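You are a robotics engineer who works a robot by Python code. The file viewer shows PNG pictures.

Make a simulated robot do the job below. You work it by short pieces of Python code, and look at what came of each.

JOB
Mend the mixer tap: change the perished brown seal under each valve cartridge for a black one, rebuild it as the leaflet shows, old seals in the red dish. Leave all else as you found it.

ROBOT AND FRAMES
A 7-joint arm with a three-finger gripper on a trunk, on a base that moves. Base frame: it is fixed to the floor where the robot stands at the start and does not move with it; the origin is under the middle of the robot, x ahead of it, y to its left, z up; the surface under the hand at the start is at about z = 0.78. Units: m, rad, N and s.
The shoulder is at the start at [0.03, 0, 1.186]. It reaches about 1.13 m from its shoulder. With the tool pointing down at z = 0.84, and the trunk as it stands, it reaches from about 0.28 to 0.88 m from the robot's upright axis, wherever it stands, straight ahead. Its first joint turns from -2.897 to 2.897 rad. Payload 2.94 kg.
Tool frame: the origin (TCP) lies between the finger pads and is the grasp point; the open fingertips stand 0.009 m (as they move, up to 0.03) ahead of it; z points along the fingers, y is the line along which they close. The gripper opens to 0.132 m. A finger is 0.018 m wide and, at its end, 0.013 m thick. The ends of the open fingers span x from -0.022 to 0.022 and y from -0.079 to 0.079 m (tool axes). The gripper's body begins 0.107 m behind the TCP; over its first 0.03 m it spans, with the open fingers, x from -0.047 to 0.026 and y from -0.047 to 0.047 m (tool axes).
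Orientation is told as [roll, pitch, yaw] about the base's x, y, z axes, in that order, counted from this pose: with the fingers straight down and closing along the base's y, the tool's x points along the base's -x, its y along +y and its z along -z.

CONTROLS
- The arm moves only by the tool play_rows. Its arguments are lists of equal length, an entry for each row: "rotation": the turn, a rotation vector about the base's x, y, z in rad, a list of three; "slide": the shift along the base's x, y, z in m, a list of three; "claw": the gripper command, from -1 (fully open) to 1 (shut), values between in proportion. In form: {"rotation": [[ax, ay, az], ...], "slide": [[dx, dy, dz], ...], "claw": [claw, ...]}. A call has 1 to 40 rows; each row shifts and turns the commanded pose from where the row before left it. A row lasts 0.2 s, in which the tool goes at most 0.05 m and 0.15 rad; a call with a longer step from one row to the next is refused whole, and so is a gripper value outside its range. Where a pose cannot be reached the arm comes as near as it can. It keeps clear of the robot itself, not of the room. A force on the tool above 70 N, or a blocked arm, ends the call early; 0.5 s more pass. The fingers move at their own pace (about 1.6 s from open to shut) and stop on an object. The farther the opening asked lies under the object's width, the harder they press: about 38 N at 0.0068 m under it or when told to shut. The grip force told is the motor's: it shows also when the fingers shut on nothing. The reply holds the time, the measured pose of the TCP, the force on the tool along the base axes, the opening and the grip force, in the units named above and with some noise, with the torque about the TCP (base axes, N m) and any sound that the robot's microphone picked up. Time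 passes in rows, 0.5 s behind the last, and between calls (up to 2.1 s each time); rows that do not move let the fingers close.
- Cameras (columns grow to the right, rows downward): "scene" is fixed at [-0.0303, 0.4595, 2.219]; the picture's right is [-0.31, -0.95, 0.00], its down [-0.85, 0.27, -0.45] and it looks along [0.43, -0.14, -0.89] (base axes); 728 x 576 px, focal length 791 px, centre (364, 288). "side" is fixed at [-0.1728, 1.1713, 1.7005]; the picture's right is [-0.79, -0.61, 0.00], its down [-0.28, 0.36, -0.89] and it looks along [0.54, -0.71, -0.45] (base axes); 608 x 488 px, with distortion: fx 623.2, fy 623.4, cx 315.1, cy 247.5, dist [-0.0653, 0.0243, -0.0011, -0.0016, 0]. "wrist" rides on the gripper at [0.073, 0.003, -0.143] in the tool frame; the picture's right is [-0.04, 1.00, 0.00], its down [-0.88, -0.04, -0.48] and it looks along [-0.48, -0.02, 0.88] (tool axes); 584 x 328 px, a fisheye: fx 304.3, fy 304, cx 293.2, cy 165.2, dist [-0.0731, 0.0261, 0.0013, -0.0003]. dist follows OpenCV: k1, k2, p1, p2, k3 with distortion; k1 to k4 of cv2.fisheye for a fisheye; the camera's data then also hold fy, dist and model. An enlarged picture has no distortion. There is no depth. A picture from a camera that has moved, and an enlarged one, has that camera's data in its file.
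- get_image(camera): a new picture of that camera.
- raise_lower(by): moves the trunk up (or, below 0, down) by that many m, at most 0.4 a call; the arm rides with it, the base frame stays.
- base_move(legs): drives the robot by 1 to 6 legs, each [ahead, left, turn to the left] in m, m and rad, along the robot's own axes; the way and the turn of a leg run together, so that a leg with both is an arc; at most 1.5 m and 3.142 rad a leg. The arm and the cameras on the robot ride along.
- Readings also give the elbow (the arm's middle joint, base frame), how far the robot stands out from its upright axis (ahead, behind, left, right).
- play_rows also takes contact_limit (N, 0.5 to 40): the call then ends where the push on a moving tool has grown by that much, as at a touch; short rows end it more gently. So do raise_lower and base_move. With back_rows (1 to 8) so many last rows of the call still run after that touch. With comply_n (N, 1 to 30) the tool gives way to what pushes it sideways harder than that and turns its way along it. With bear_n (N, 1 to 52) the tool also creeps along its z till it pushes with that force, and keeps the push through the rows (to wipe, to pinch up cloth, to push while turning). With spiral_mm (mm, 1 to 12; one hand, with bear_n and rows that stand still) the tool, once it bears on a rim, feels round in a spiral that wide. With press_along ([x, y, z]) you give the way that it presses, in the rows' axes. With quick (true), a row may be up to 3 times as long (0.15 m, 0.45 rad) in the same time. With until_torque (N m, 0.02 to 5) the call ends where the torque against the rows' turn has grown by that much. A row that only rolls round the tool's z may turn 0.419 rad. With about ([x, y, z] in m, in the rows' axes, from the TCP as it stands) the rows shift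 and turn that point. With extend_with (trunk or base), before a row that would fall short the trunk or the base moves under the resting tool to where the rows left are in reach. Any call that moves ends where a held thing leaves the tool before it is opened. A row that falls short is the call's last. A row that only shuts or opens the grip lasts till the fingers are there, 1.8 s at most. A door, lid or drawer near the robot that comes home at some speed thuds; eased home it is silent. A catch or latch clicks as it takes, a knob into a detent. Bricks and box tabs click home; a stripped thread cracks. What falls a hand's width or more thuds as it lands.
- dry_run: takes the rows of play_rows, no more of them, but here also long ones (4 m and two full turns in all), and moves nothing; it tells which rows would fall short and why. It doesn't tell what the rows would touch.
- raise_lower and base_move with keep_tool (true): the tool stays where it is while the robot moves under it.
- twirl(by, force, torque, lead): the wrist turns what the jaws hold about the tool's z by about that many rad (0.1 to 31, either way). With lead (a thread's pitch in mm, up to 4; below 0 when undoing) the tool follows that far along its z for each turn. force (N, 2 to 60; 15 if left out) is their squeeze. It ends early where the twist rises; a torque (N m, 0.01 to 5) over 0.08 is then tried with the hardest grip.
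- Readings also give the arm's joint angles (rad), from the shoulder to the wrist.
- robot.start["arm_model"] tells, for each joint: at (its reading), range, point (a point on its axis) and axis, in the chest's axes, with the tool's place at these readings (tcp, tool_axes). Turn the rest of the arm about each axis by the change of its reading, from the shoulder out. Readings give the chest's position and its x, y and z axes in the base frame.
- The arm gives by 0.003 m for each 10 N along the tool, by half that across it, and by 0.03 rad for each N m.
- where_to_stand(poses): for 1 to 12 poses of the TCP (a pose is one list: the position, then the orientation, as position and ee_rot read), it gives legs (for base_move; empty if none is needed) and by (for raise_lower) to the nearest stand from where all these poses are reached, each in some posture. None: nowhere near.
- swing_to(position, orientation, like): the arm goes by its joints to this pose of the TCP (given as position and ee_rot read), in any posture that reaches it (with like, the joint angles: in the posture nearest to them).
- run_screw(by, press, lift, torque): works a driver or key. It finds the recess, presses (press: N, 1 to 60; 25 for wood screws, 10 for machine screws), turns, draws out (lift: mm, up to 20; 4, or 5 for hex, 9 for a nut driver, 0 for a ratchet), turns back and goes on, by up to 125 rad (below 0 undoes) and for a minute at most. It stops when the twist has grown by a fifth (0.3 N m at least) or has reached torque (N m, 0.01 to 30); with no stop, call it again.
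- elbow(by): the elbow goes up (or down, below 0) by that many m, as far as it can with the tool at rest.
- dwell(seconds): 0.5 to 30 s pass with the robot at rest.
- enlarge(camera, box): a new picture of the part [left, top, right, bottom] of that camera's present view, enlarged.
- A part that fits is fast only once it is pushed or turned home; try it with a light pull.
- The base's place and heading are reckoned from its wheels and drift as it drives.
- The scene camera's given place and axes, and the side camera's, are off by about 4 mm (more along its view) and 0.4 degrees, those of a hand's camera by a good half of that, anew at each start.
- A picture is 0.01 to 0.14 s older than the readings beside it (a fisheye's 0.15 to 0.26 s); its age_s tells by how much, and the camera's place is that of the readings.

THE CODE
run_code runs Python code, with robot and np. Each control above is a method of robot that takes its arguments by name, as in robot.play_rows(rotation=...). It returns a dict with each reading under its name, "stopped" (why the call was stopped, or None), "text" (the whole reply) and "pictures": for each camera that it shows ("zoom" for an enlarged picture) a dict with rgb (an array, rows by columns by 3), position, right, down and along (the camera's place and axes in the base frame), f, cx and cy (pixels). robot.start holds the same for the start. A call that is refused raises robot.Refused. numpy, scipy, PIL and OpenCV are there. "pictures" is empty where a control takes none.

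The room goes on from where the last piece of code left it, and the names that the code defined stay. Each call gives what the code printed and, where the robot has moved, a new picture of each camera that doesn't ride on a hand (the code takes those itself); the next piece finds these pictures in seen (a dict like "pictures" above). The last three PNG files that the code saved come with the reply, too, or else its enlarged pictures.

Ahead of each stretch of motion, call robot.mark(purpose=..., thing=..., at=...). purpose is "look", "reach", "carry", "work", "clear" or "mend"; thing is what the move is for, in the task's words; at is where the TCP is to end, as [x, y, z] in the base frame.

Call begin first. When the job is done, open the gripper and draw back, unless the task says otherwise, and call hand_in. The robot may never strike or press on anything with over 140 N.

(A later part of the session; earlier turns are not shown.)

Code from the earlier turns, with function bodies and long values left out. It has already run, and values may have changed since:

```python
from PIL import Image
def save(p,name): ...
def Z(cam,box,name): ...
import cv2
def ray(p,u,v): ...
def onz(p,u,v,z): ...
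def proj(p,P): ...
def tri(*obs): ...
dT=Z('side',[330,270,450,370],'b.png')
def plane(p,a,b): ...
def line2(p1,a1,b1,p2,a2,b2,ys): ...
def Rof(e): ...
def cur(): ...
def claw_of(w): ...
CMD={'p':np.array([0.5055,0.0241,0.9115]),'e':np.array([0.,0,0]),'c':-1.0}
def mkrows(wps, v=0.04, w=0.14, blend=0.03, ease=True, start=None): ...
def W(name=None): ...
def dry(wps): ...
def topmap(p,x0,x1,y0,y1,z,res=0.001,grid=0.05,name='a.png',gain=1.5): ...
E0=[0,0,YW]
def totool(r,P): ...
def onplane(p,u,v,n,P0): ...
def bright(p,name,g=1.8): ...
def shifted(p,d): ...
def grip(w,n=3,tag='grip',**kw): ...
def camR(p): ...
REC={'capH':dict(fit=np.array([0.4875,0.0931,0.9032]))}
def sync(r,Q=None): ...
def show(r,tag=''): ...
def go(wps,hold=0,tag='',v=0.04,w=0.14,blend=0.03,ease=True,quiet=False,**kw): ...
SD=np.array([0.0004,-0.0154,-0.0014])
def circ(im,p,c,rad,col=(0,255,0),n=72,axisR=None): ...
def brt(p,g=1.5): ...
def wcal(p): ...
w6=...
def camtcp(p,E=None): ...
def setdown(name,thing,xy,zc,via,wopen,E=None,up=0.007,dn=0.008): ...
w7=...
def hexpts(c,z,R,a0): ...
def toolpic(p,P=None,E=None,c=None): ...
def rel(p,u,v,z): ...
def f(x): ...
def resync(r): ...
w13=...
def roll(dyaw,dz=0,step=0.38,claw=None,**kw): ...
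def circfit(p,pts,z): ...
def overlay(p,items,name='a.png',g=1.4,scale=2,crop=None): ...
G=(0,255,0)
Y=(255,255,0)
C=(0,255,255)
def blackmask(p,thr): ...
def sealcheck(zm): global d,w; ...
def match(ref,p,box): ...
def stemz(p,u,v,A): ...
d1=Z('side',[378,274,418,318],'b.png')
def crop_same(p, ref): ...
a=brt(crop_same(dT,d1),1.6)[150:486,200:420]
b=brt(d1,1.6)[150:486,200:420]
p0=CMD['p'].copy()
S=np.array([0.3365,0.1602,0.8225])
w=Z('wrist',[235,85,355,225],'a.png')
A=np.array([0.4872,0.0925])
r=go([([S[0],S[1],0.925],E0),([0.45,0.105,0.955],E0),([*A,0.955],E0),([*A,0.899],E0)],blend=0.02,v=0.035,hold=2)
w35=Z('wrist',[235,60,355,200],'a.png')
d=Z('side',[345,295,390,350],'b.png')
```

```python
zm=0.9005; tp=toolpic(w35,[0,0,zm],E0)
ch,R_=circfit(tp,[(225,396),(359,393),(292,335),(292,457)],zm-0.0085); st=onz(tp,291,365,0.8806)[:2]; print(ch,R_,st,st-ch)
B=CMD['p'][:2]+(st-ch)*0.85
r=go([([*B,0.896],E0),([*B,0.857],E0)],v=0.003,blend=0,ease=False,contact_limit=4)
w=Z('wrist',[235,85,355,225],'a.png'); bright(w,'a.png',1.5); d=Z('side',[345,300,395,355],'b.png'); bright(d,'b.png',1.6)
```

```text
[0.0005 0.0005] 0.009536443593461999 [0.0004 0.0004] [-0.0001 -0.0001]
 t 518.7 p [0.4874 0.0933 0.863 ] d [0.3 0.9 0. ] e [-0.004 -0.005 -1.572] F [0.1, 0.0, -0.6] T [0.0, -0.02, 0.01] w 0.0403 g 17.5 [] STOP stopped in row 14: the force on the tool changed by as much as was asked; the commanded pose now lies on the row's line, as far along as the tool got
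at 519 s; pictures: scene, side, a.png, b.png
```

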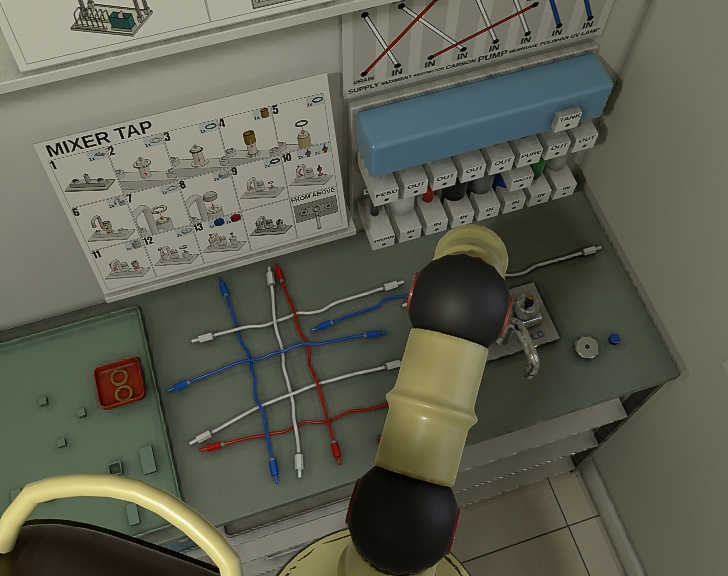

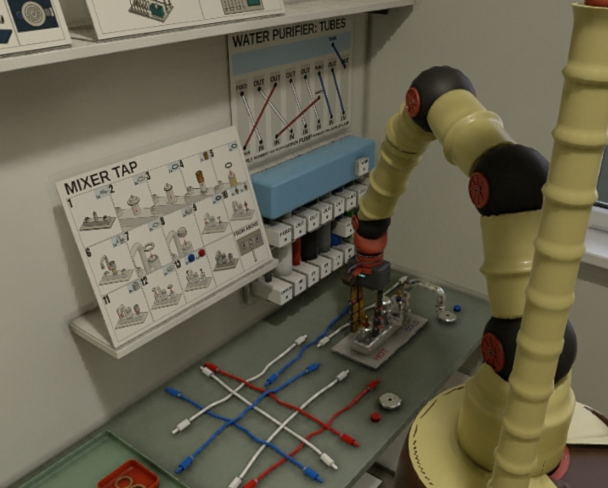

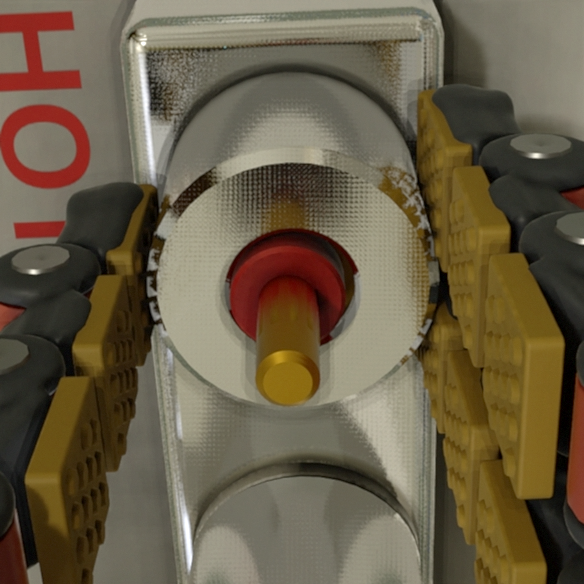

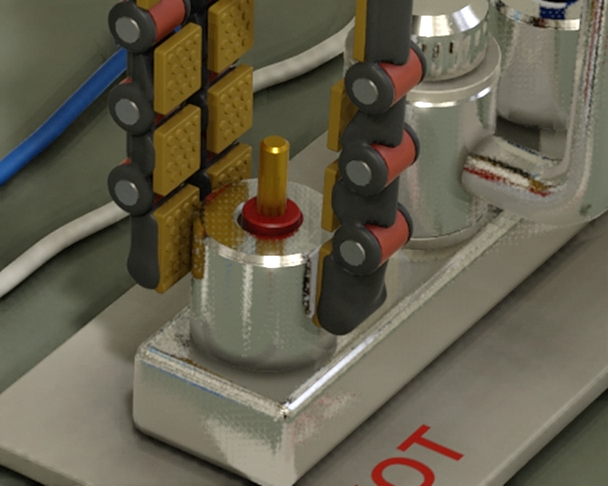

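```python
robot.mark(purpose='clear',thing='hot shroud',at=[*CMD['p'][:2],0.925])
r=grip(0.053,n=1,tag='open')
p0=CMD['p'].copy(); S=np.array([0.3360,0.2232,0.8152])
robot.mark(purpose='reach',thing='hot handle',at=list(S))
r=go([([p0[0],p0[1],0.935],E0),([S[0],S[1],0.885],E0,claw_of(0.057)),(S,E0)],blend=0.02,v=0.04,hold=1)
w=Z('wrist',[235,85,355,205],'a.png'); bright(w,'a.png',1.4); print(match(REC['handleH']['picspot'],w,(110,90,470,440)))
```

```text
open t 519.4 p [0.4871 0.0936 0.8645] d [-0.   1.2  1.5] e [-0.004 -0.003 -1.572] F [-0.2, 0.2, -0.1] T [0.01, 0.01, -0.05] w 0.0529 g 0.0 ['mean force: [-0.15, -0.13, -0.12]'] 
 t 522.0 p [0.3359 0.2238 0.8157] d [-0.1  0.6  0.5] e [-0.003  0.002 -1.569] F [0.8, -1.1, 1.6] T [-0.03, 0.02, 0.02] w 0.0561 g 0.2 [] 
(array([ 1, -9]), 0.98)
at 522 s; pictures: scene, side, a.png
```

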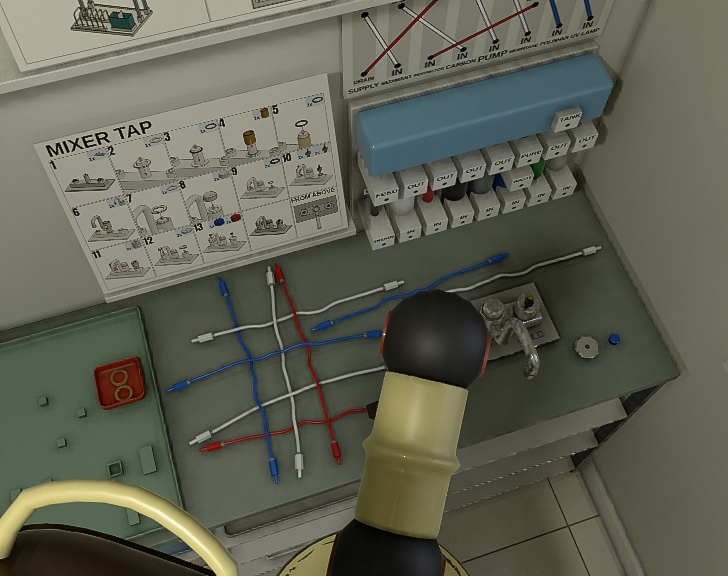

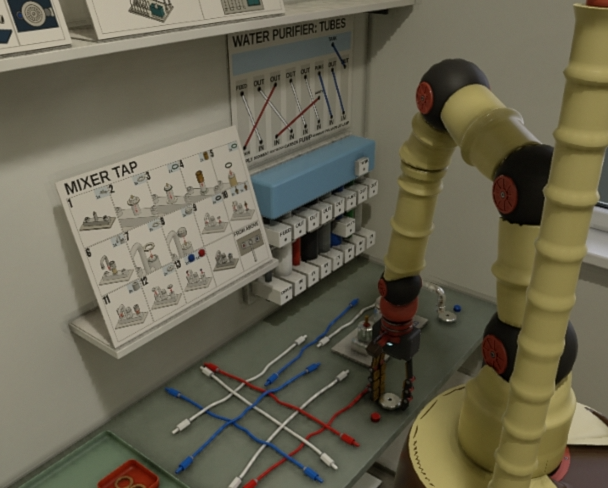

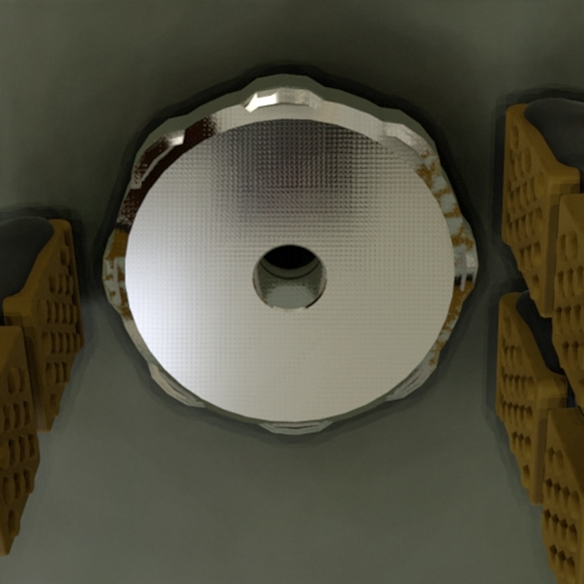

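```python
r=go([(CMD['p']+[0,0.0024,0],E0,claw_of(0.050))],ease=False)
r=grip(0.039,n=2); zg=r['position'][2]
wg=Z('wrist',[235,85,355,205],'c.png'); bright(wg,'c.png',1.4)
p0=CMD['p'].copy(); A=np.array([0.4870,0.0930])
robot.mark(purpose='carry',thing='hot handle',at=[*A,0.895])
r=go([([p0[0],p0[1],0.90],E0),([0.46,0.115,0.945],E0),([*A,0.945],E0),([*A,0.921],E0)],blend=0.015,v=0.035,hold=2)
w36=Z('wrist',[235,65,355,205],'a.png'); bright(w36,'a.png',1.5); d=Z('side',[350,296,386,336],'b.png'); bright(d,'b.png',1.6)
```

```text
t 523.0 p [0.3361 0.2251 0.8166] d [ 0.1 -0.5  1.4] e [-0.001  0.002 -1.57 ] F [0.0, 0.3, 0.9] T [0.01, -0.02, 0.01] w 0.05 g 0.0 [] 
grip t 524.1 p [0.3351 0.2277 0.8156] d [-0.9  2.1  0.4] e [-0.003  0.002 -1.57 ] F [0.1, 0.0, 0.1] T [0.03, 0.02, 0.01] w 0.0434 g 21.9 ['mean force: [-0.28, 0.08, -0.06]'] 
 t 526.8 p [0.4865 0.0952 0.9218] d [-0.5  2.2  0.8] e [ 0.002 -0.002 -1.569] F [0.5, 0.5, 0.0] T [0.0, -0.01, -0.02] w 0.0434 g 22.3 ['mean force: [-0.09, -0.3, -0.54]']
at 527 s; pictures: scene, side, c.png, a.png, b.png
```

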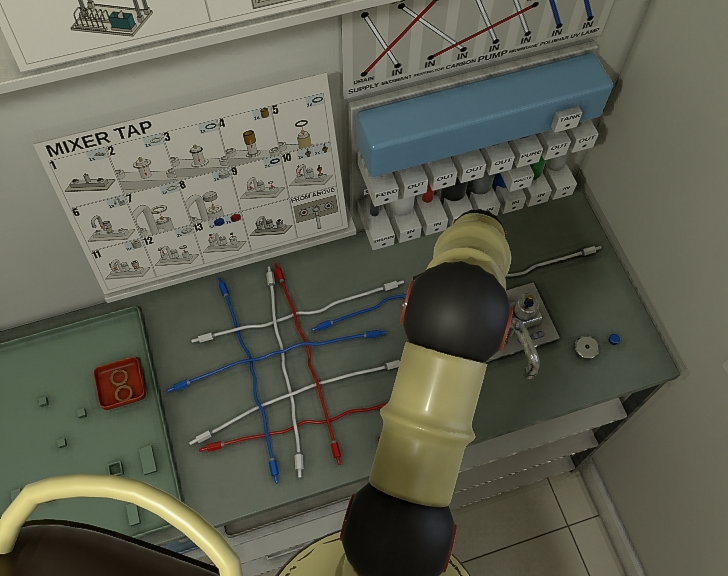

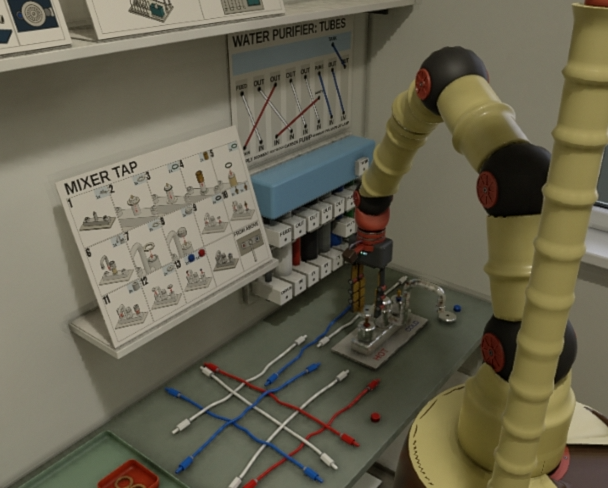

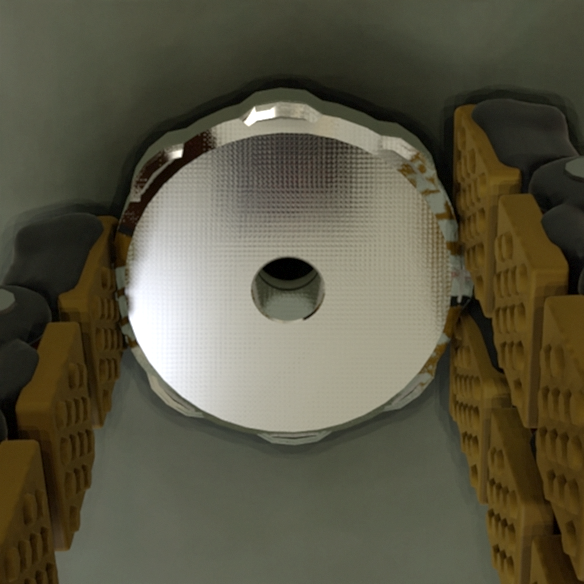

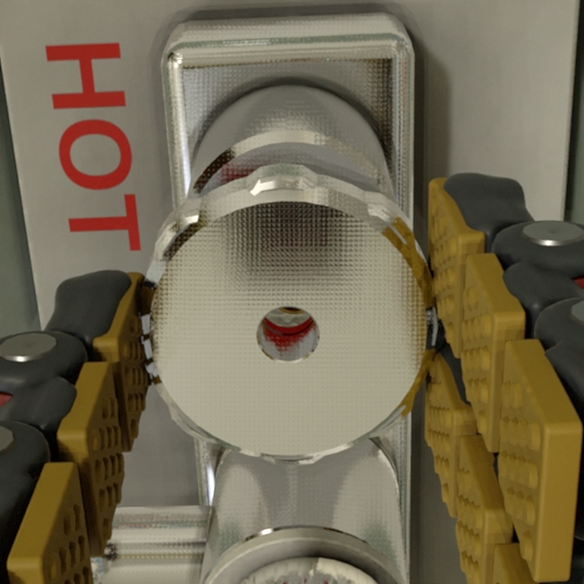

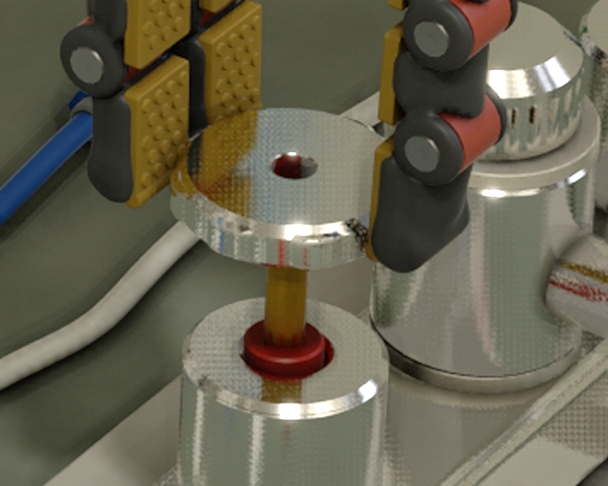

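```python
zm=0.9218; tp=toolpic(w36,[0,0,zm],E0)
zt=zm-(0.816-0.7940)
ch,R_=circfit(tp,[(257,334),(319,333),(288,305),(288,361)],zt); print('hole',ch,R_)
print('body corners',onz(tp,173,59,0.819),onz(tp,405,54,0.819))
tp6=toolpic(w6,[0,0,0.9197],E0)
tp7=toolpic(w7,[0,0,0.9197],E0); print('w7 stem',onz(tp7,264,330,0.8805),'corner',onz(tp7,103,3,0.819))
tp35=toolpic(w35,[0,0,0.9005],E0); print('w35 stem',onz(tp35,291,365,0.8806),'corners',onz(tp35,162,99,0.819),onz(tp35,409,91,0.819))
pp=shifted(d,SD)
print('side hole',stemz(d,295.5,167,[0.488,0.093]),'stem',stemz(d,287,275,[0.488,0.093]),'collar',stemz(d,285,341,[0.488,0.093]))
Z('wrist',[278,122,312,156],'a.png');
```

```text
hole [-0.      0.0011] 0.004632503249546902
body corners [-0.022  0.026  0.819] [0.0244 0.025  0.819 ]
w7 stem [-0.0026  0.0027  0.8805] corner [-0.0247  0.0285  0.819 ]
w35 stem [0.0004 0.0004 0.8806] corners [-0.0222  0.0272  0.819 ] [0.0235 0.0267 0.819 ]
side hole [0.4873 0.0926 0.8985] stem [0.4879 0.093  0.8733] collar [0.4878 0.0929 0.8578]
at 527 s; pictures: a.png
```

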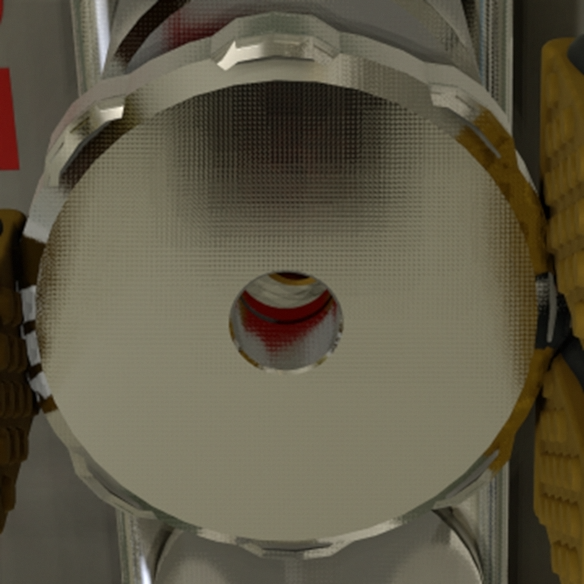

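```python
B=CMD['p'][:2]+[0.0007,-0.0003]
r=go([([*B,0.9185],E0),([*B,0.888],E0)],v=0.0022,blend=0,ease=False,contact_limit=4)
w=Z('wrist',[235,85,355,205],'a.png'); bright(w,'a.png',1.5); d=Z('side',[348,298,388,334],'b.png'); bright(d,'b.png',1.6)
```

```text
t 528.8 p [0.4876 0.0939 0.9098] d [-0.1  1.2  0. ] e [ 0.001 -0.004 -1.571] F [-2.1, -1.6, -2.4] T [-0.1, 0.06, 0.01] w 0.0434 g 21.9 [] STOP stopped in row 8: the force on the tool changed by as much as was asked; the commanded pose now lies on the row's line, as far along as the tool got
at 529 s; pictures: scene, side, a.png, b.png
```

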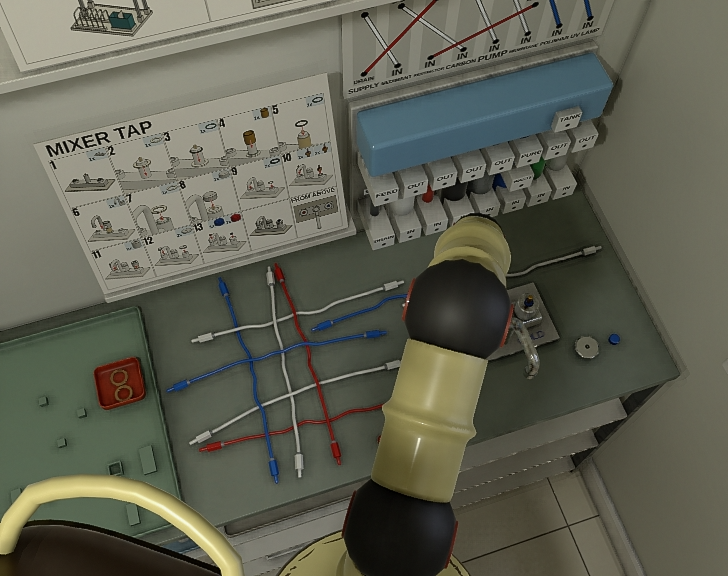

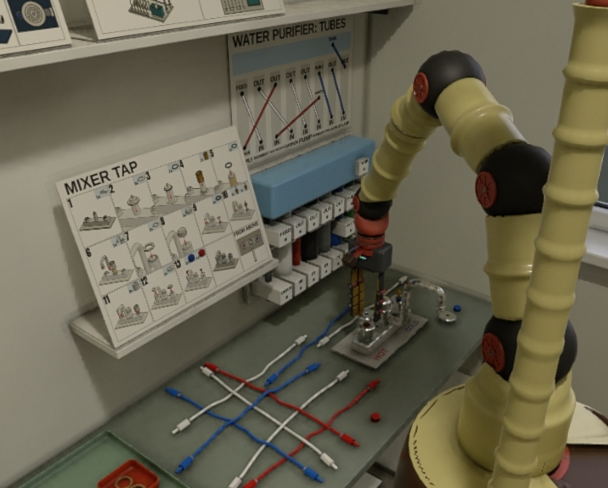

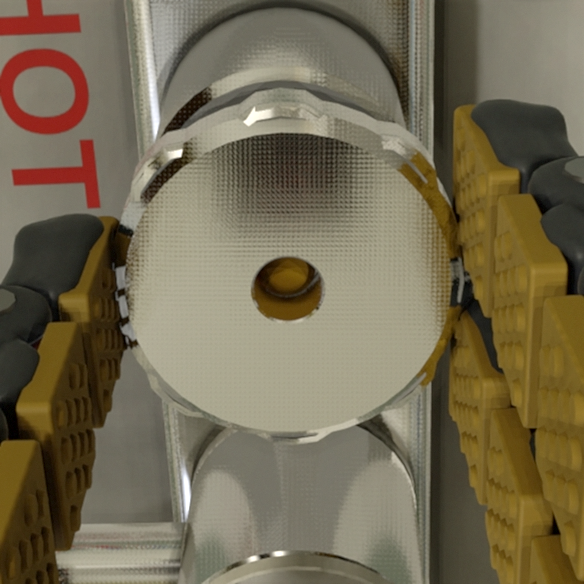

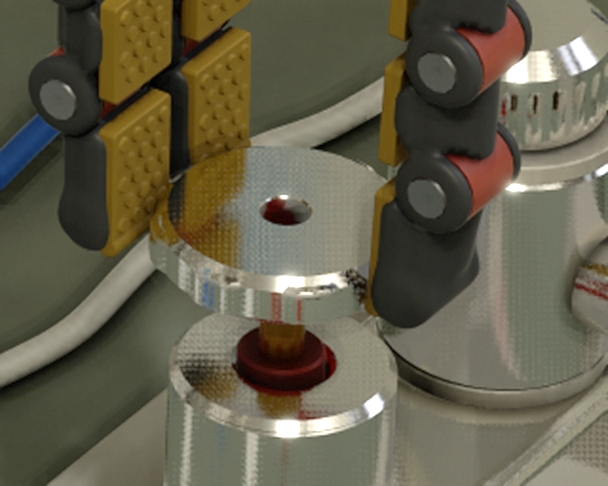

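```python
B=CMD['p'][:2]+[-0.0003,-0.0003]
r=go([([*B,CMD['p'][2]-0.0004],E0),([*B,0.888],E0)],v=0.002,blend=0,ease=False,contact_limit=7)
w=Z('wrist',[235,85,355,205],'a.png'); bright(w,'a.png',1.5); d=Z('side',[348,298,388,334],'b.png'); bright(d,'b.png',1.6)
```

```text
t 531.5 p [0.4892 0.0943 0.8961] d [1.8 1.9 0. ] e [ 0.001 -0.002 -1.571] F [-1.3, -0.5, 0.4] T [0.04, 0.01, -0.03] w 0.0434 g 22.3 [] STOP stopped in row 11: the force on the tool changed by as much as was asked; the commanded pose now lies on the row's line, as far along as the tool got
at 532 s; pictures: scene, side, a.png, b.png
```

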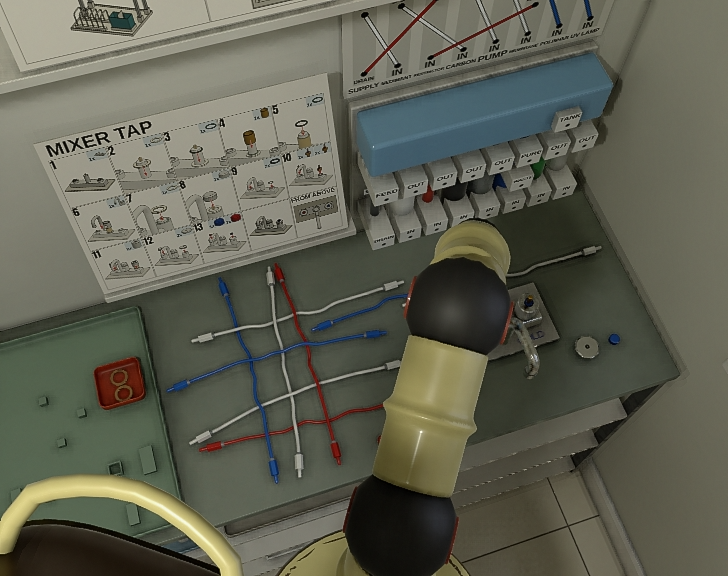

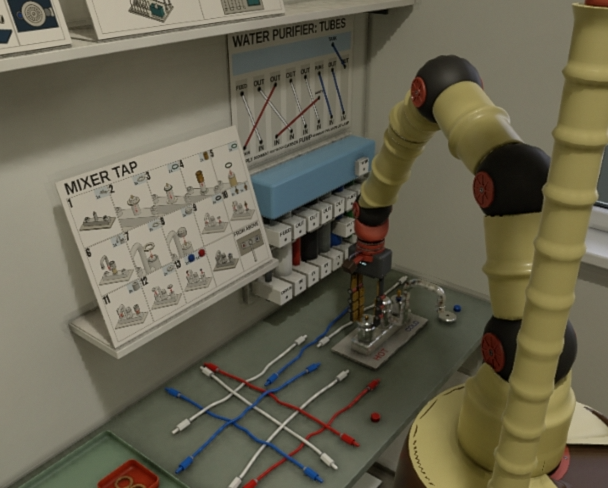

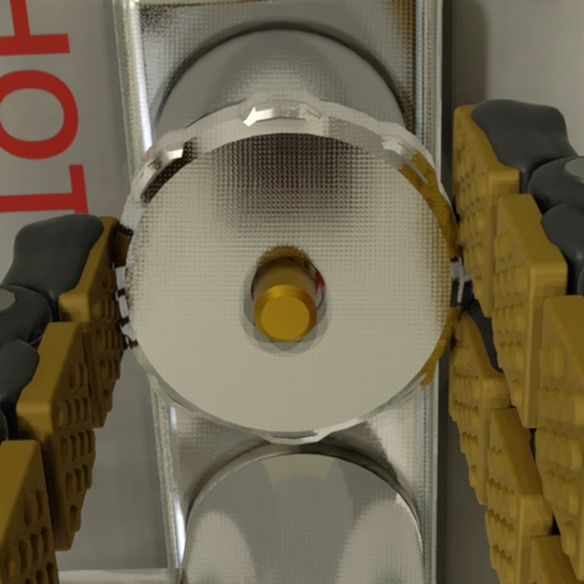

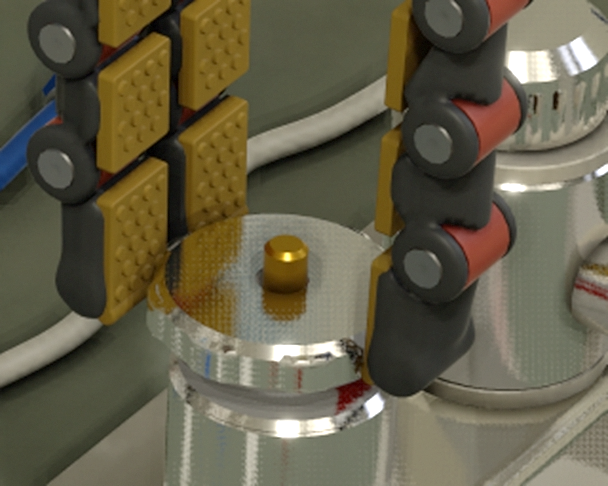

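```python
robot.mark(purpose='clear',thing='hot handle',at=[*CMD['p'][:2],0.95])
r=grip(0.056,n=1,tag='open')
p0=CMD['p'].copy(); S=np.array([0.3878,-0.1540,0.8150])
robot.mark(purpose='reach',thing='cold handle',at=list(S))
r=go([([p0[0],p0[1],0.955],E0),([0.512,0.02,0.96],E0),([0.495,-0.08,0.95],E0),([0.42,-0.15,0.925],E0),([S[0],S[1],0.88],E0),(S,E0)],blend=0.03,v=0.04,hold=1)
w=Z('wrist',[235,85,355,205],'a.png'); bright(w,'a.png',1.4); print(match(REC['handleC']['picspot'],w,(110,105,470,455)))
d=Z('side',[348,298,388,334],'b.png'); bright(d,'b.png',1.6)
```

```text
open t 532.2 p [0.4892 0.0938 0.8963] d [1.8 1.4 0.2] e [ 0.001 -0.002 -1.571] F [-0.3, 0.1, 0.6] T [0.03, 0.02, 0.02] w 0.0561 g 0.1 ['mean force: [0.03, -0.31, 0.0]'] 
 t 535.3 p [ 0.3888 -0.1526  0.8137] d [ 1.   1.4 -1.3] e [ 0.001 -0.002 -1.571] F [-0.3, 0.5, -0.2] T [0.0, -0.02, -0.02] w 0.0561 g 0.0 [] 
(array([-2,  6]), 0.99)
at 535 s; pictures: scene, side, a.png, b.png
```

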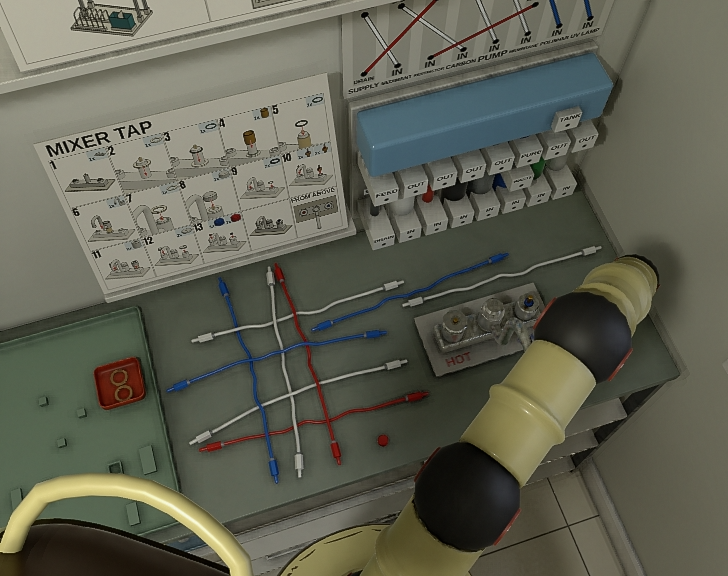

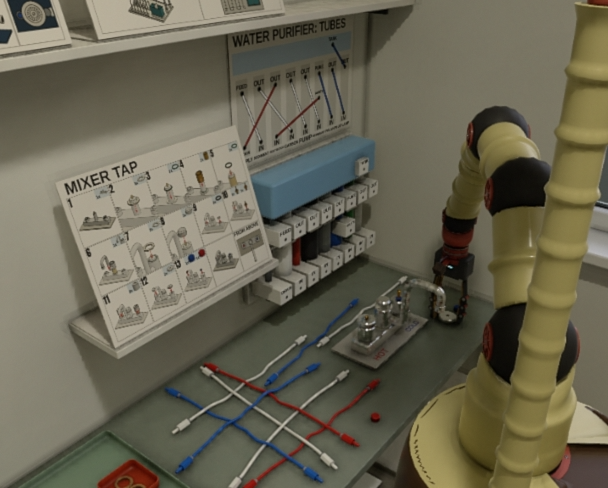

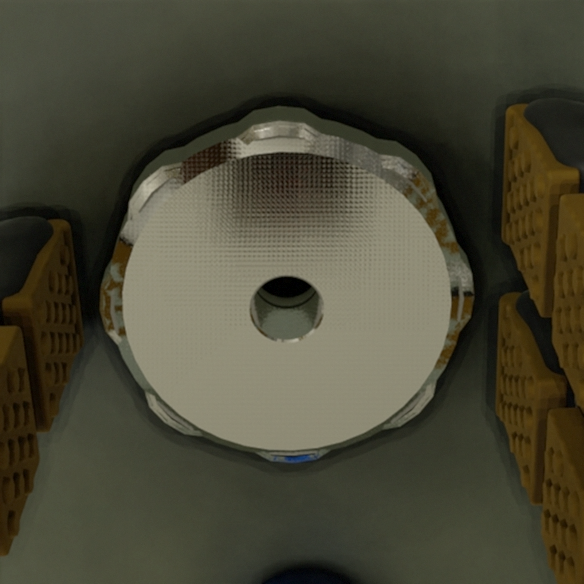

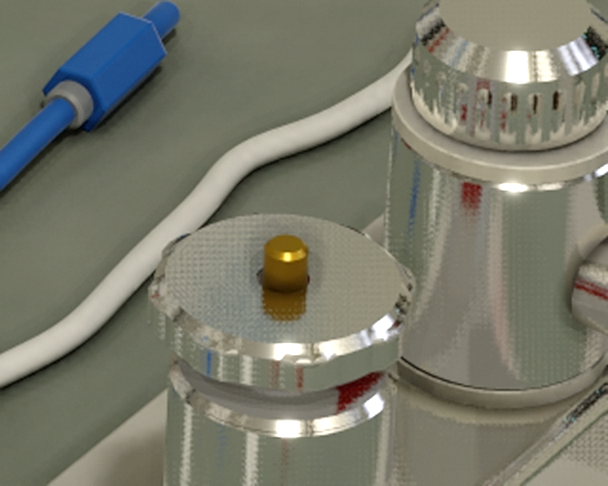

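```python
r=grip(0.039,n=2); zg=r['position'][2]
wg=Z('wrist',[235,85,355,205],'c.png'); bright(wg,'c.png',1.4)
p0=CMD['p'].copy(); A=np.array([0.4880,-0.0582])
robot.mark(purpose='carry',thing='cold handle',at=[*A,0.894])
r=go([([p0[0],p0[1],0.90],E0),([0.45,-0.12,0.945],E0),([*A,0.945],E0),([*A,0.920],E0)],blend=0.015,v=0.035,hold=2)
w37=Z('wrist',[235,65,355,205],'a.png'); bright(w37,'a.png',1.5); d=Z('side',[380,268,420,308],'b.png'); bright(d,'b.png',1.6)
```

```text
grip t 536.8 p [ 0.3892 -0.1523  0.8143] d [ 1.4  1.7 -0.7] e [ 0.    -0.001 -1.57 ] F [0.6, 0.3, -0.4] T [-0.04, 0.0, -0.04] w 0.0437 g 22.2 ['mean force: [0.12, 0.19, 0.24]'] 
 t 539.2 p [ 0.4884 -0.0566  0.9202] d [0.4 1.6 0.2] e [ 0.    -0.001 -1.57 ] F [-0.1, -0.4, -0.9] T [0.02, 0.01, 0.0] w 0.0437 g 21.3 ['mean force: [0.24, -0.08, -0.88]']
at 539 s; pictures: scene, side, c.png, a.png, b.png
```

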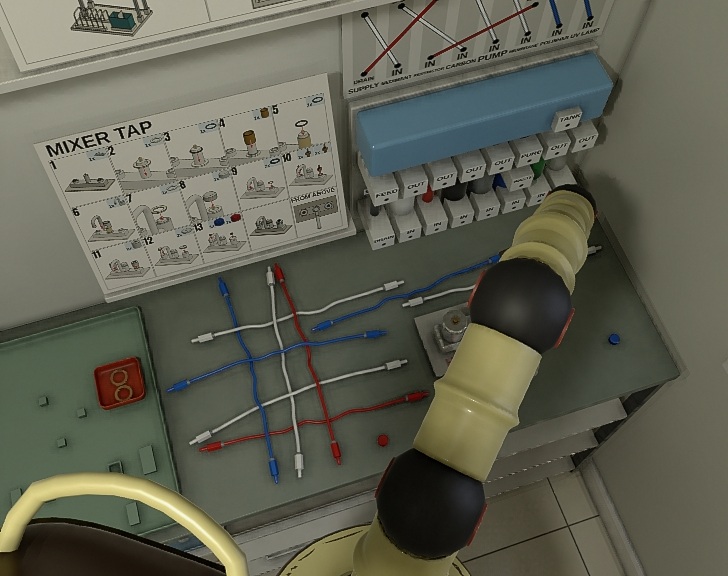

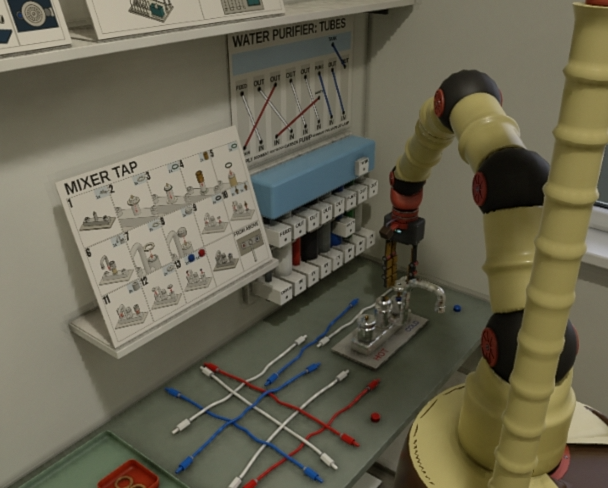

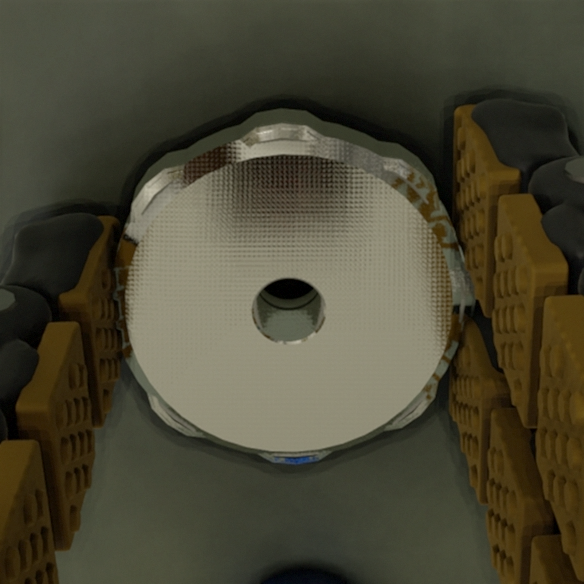

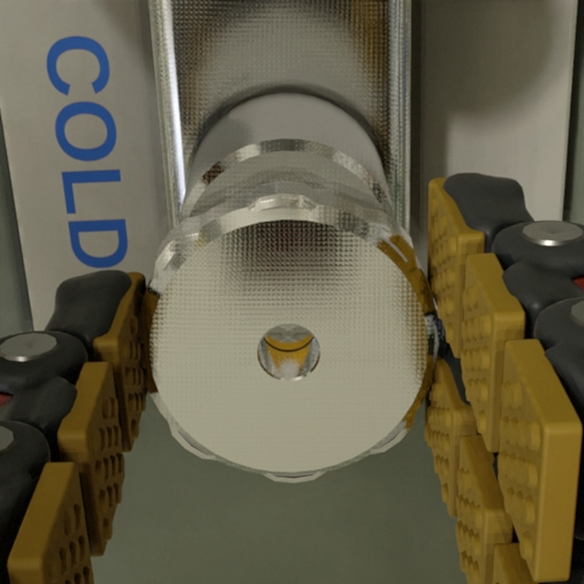

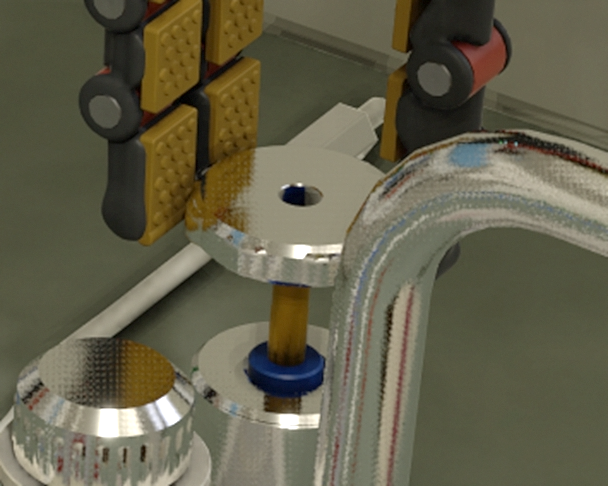

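```python
zm=0.9202; tp=toolpic(w37,[0,0,zm],E0)
zt=zm-(0.8142-0.7935)
ch,R_=circfit(tp,[(258,352),(320,351),(289,324),(289,380)],zt); print('hole',ch,R_)
print('shroud top arc',circfit(tp,[(213,167),(283,139),(352,166)],0.855))
print('body edges',onz(tp,172,60,0.819),onz(tp,393,60,0.819))
tpr=toolpic(w13,[0,0,0.9193],E0); print('ref stem',onz(tpr,296,354,0.8805),'edges',onz(tpr,139,100,0.819),onz(tpr,446,100,0.819))
Ac=[0.4879,-0.057]
print('side hole',stemz(d,300.5,195,Ac),'stem',stemz(d,290,295,Ac),'collar',stemz(d,286.5,360,Ac))
```

```text
hole [ 0.     -0.0014] 0.00465283384660387
shroud top arc (array([-0.0009,  0.0012]), np.float64(0.017875464894694566))
body edges [-0.022   0.0262  0.819 ] [0.0219 0.0243 0.819 ]
ref stem [ 0.001  -0.0002  0.8805] edges [-0.0207  0.0148  0.819 ] [0.0235 0.0129 0.819 ]
side hole [ 0.4873 -0.0573  0.8991] stem [ 0.4879 -0.057   0.8746] collar [ 0.4877 -0.0571  0.8586]
at 539 s; pictures: none, as the robot has not moved
```

```python
B=CMD['p'][:2]+[-0.0004,0.0001]
r=go([([*B,0.918],E0),([*B,0.887],E0)],v=0.0022,blend=0,ease=False,contact_limit=7)
w=Z('wrist',[235,85,355,205],'a.png'); bright(w,'a.png',1.5); d=Z('side',[378,272,422,316],'b.png'); bright(d,'b.png',1.6)
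```

```text
t 542.8 p [ 0.4883 -0.0572  0.894 ] d [0.7 0.9 0. ] e [ 0.    -0.001 -1.57 ] F [-0.4, 0.0, 0.2] T [-0.01, -0.01, -0.05] w 0.0437 g 21.2 [] STOP stopped in row 16: the force on the tool changed by as much as was asked; the commanded pose now lies on the row's line, as far along as the tool got
at 543 s; pictures: scene, side, a.png, b.png
```

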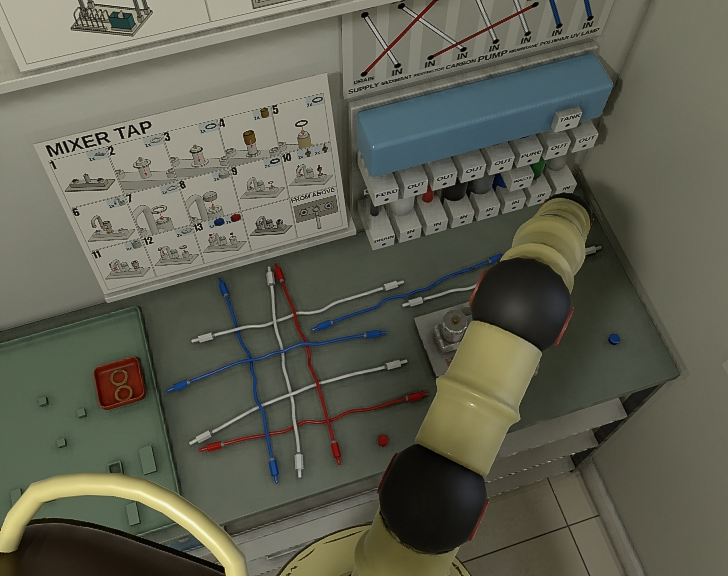

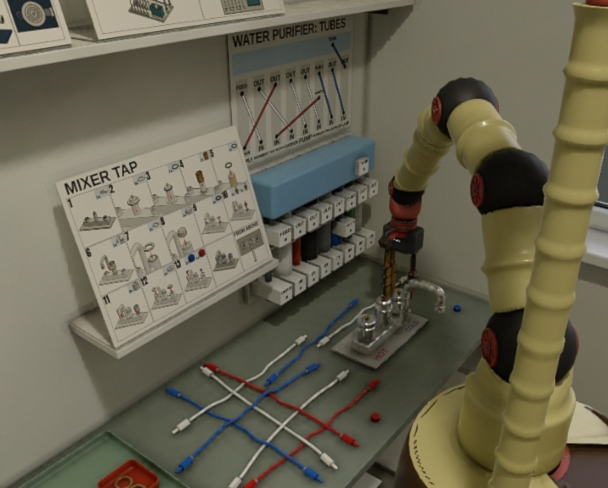

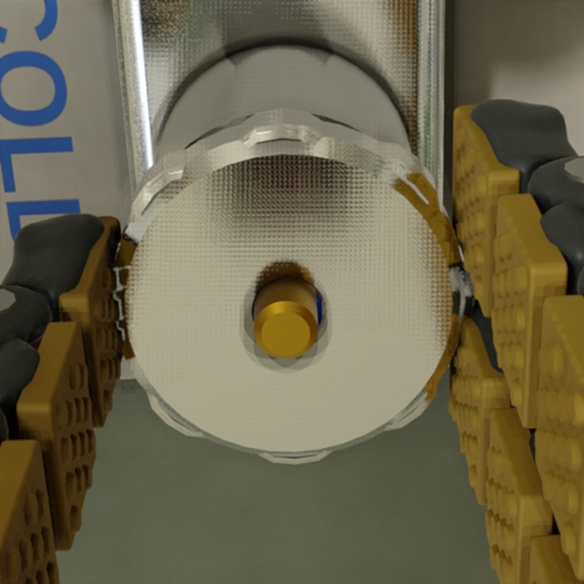

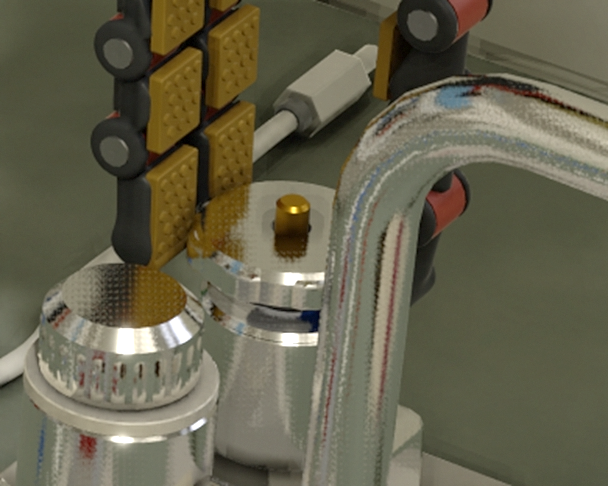

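```python
robot.mark(purpose='clear',thing='cold handle',at=[*CMD['p'][:2],0.93])
r=grip(0.056,n=1,tag='open')
p0=CMD['p'].copy(); S=np.array([0.3878,-0.2168,0.8125])
robot.mark(purpose='reach',thing='blue cap',at=list(S))
r=go([([p0[0],p0[1],0.94],E0),([0.43,-0.17,0.925],E0,claw_of(0.04)),([S[0],S[1],0.88],E0,claw_of(0.031)),(S,E0)],blend=0.025,v=0.035,hold=1)
w=Z('wrist',[240,95,340,195],'a.png'); bright(w,'a.png'); print(match(REC['capC']['picspot'],w,(225,165,430,385)))
```

```text
open t 543.6 p [ 0.4879 -0.0571  0.8939] d [ 0.3  1.  -0.1] e [-0.002  0.001 -1.57 ] F [0.4, -0.1, 0.0] T [0.02, -0.01, 0.0] w 0.0561 g 0.0 ['mean force: [0.1, -0.04, 0.19]'] 
 t 546.7 p [ 0.3881 -0.2172  0.8103] d [ 0.3 -0.4 -2.2] e [-0.002  0.001 -1.568] F [-0.2, 0.1, 0.0] T [0.03, -0.03, -0.02] w 0.0305 g 0.1 [] 
(array([ 10, -13]), 0.99)
at 547 s; pictures: scene, side, a.png
```

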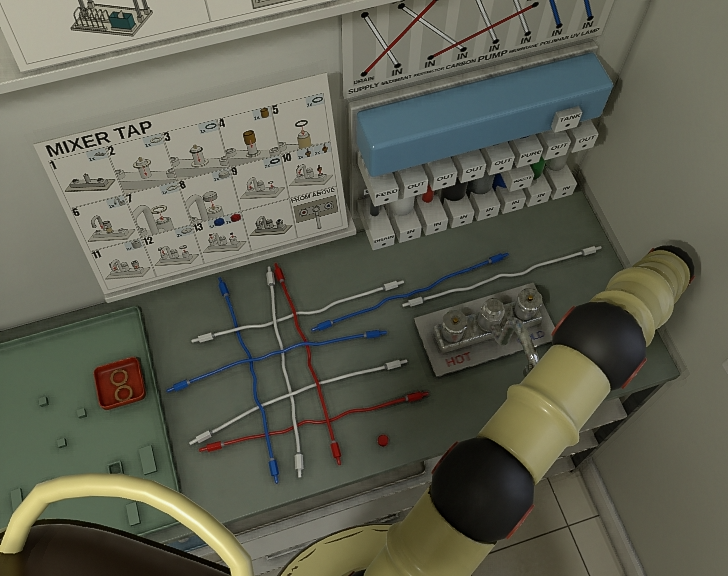

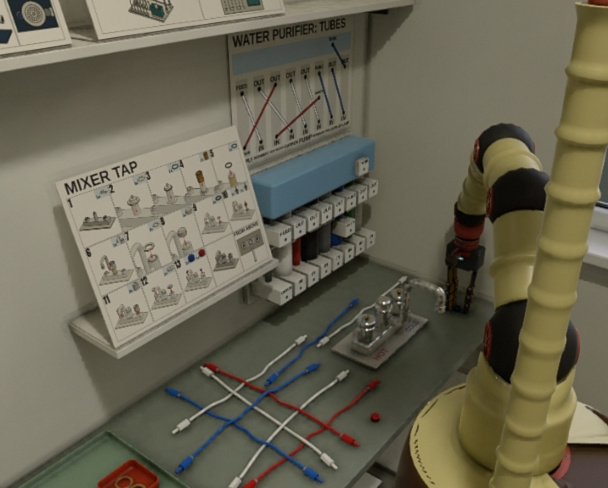

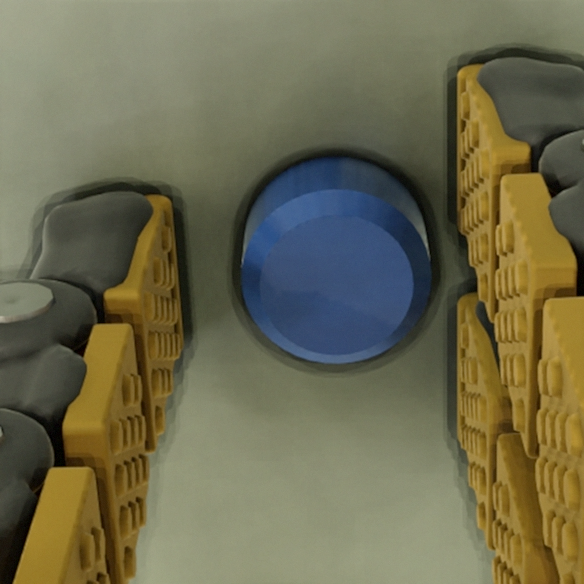

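```python
o=onz(toolpic(w,[0,0,0.8105],E0),336,282,0.7913)[:2]; print(o)
r=go([(CMD['p']+[o[0]-0.0004,o[1],0.0008],E0,claw_of(0.026))],ease=False)
r=grip(0.0135,n=2); zg=r['position'][2]
wg=Z('wrist',[240,95,340,195],'c.png'); bright(wg,'c.png')
p0=CMD['p'].copy(); A=np.array([0.4870,-0.0588])
robot.mark(purpose='carry',thing='blue cap',at=[*A,0.906])
r=go([([p0[0],p0[1],0.89],E0),([0.45,-0.12,0.94],E0),([*A,0.94],E0),([*A,0.917],E0)],blend=0.015,v=0.035,hold=2)
w38=Z('wrist',[240,85,340,195],'a.png'); bright(w38,'a.png',1.5); d=Z('side',[384,272,416,302],'b.png'); bright(d,'b.png',1.6)
```

```text
[0.002  0.0026]
 t 547.9 p [ 0.3889 -0.2129  0.812 ] d [-0.5  1.3 -1.3] e [ 0.     0.001 -1.568] F [0.7, 1.1, -0.1] T [-0.03, 0.01, 0.03] w 0.0261 g 0.1 [] 
grip t 549.4 p [ 0.3883 -0.2134  0.8101] d [-1.1  0.8 -3.2] e [-0.003  0.002 -1.57 ] F [0.4, -0.8, -0.8] T [0.04, -0.02, 0.0] w 0.0191 g 21.9 ['mean force: [-0.09, 0.07, -0.21]'] 
 t 552.1 p [ 0.489  -0.0555  0.9174] d [2.  3.3 0.4] e [ 0.002 -0.001 -1.568] F [0.7, -0.8, -0.9] T [0.04, 0.01, -0.01] w 0.0191 g 22.2 ['mean force: [0.04, -0.07, -0.2]']
at 552 s; pictures: scene, side, c.png, a.png, b.png
```

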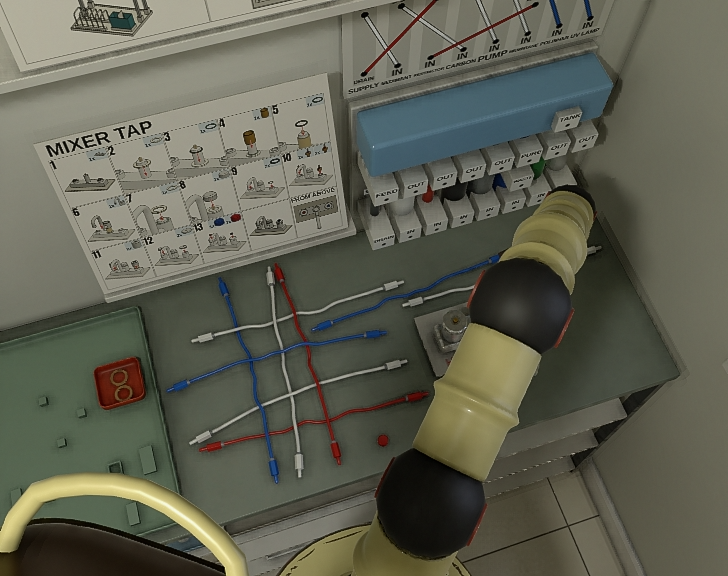

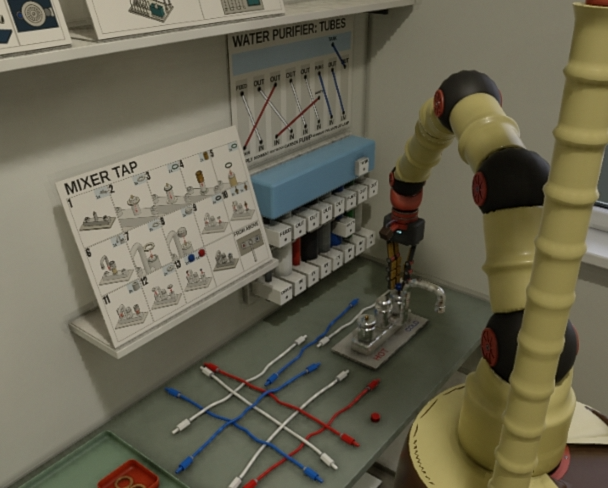

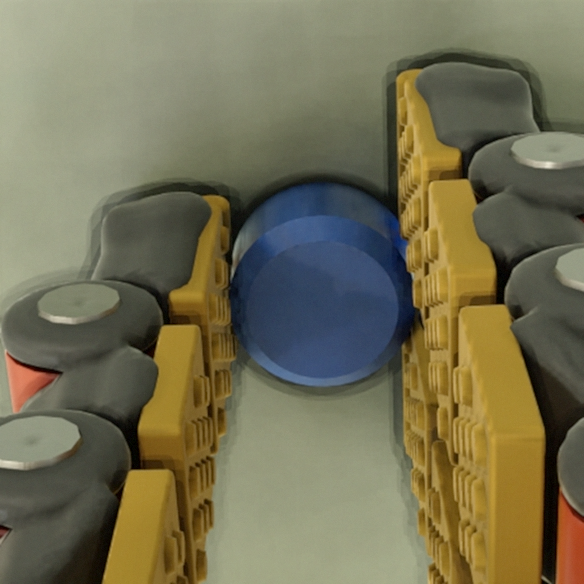

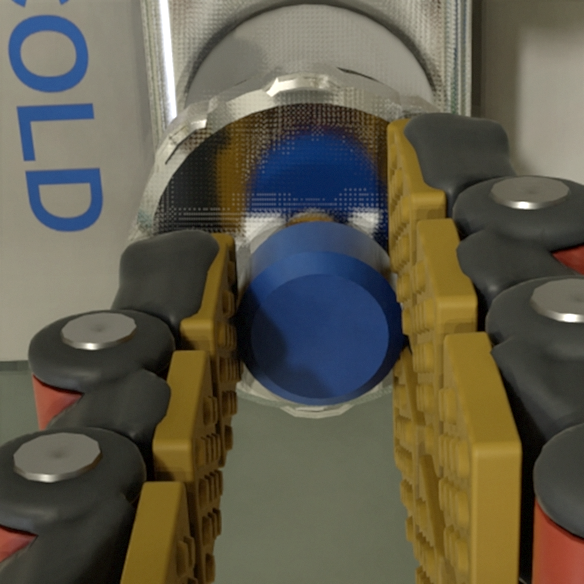

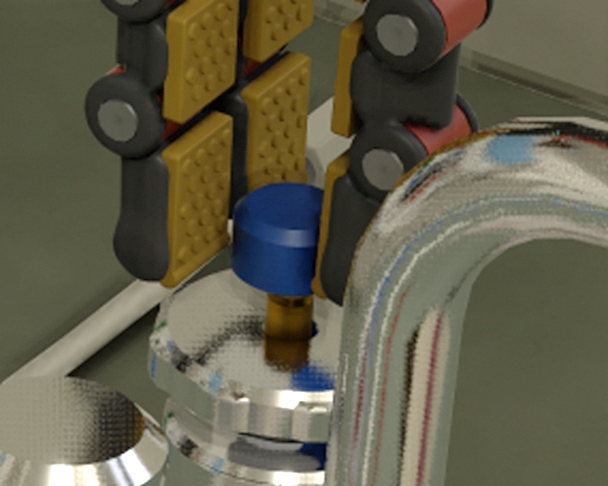

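```python
zm=0.9172; tp=toolpic(w38,[0,0,zm],E0)
cc=onz(tp,320,337,zm-0.0197)[:2]; print('cap',cc)
print('handle arc',circfit(tp,[(165,185),(215,127),(308,103),(385,121)],0.8736))
print('stem foot near edge',onz(tp,311,218,0.8736),'handle far lobe',onz(tp,320,417,0.872),'near lobe',onz(tp,303,78,0.872))
overlay(tp,[([*cc,0.8736],0.0208,G),([*cc,0.8736],0.004,Y),([*cc,zm-0.0197],0.008,C)],'a.png',g=1.6,scale=2,crop=(110,40,470,440))
print('side cap',stemz(d,291,206,Ac),'stem',stemz(d,289.5,320,Ac))
```

```text
cap [ 0.0005 -0.0009]
handle arc (array([-0.0012, -0.0002]), np.float64(0.020154627845518525))
stem foot near edge [-0.0003  0.0048  0.8736] handle far lobe [-0.0003 -0.0248  0.872 ] near lobe [-0.0005  0.0224  0.872 ]
side cap [ 0.4886 -0.0566  0.8975] stem [ 0.4876 -0.0571  0.8752]
at 552 s; pictures: a.png
```

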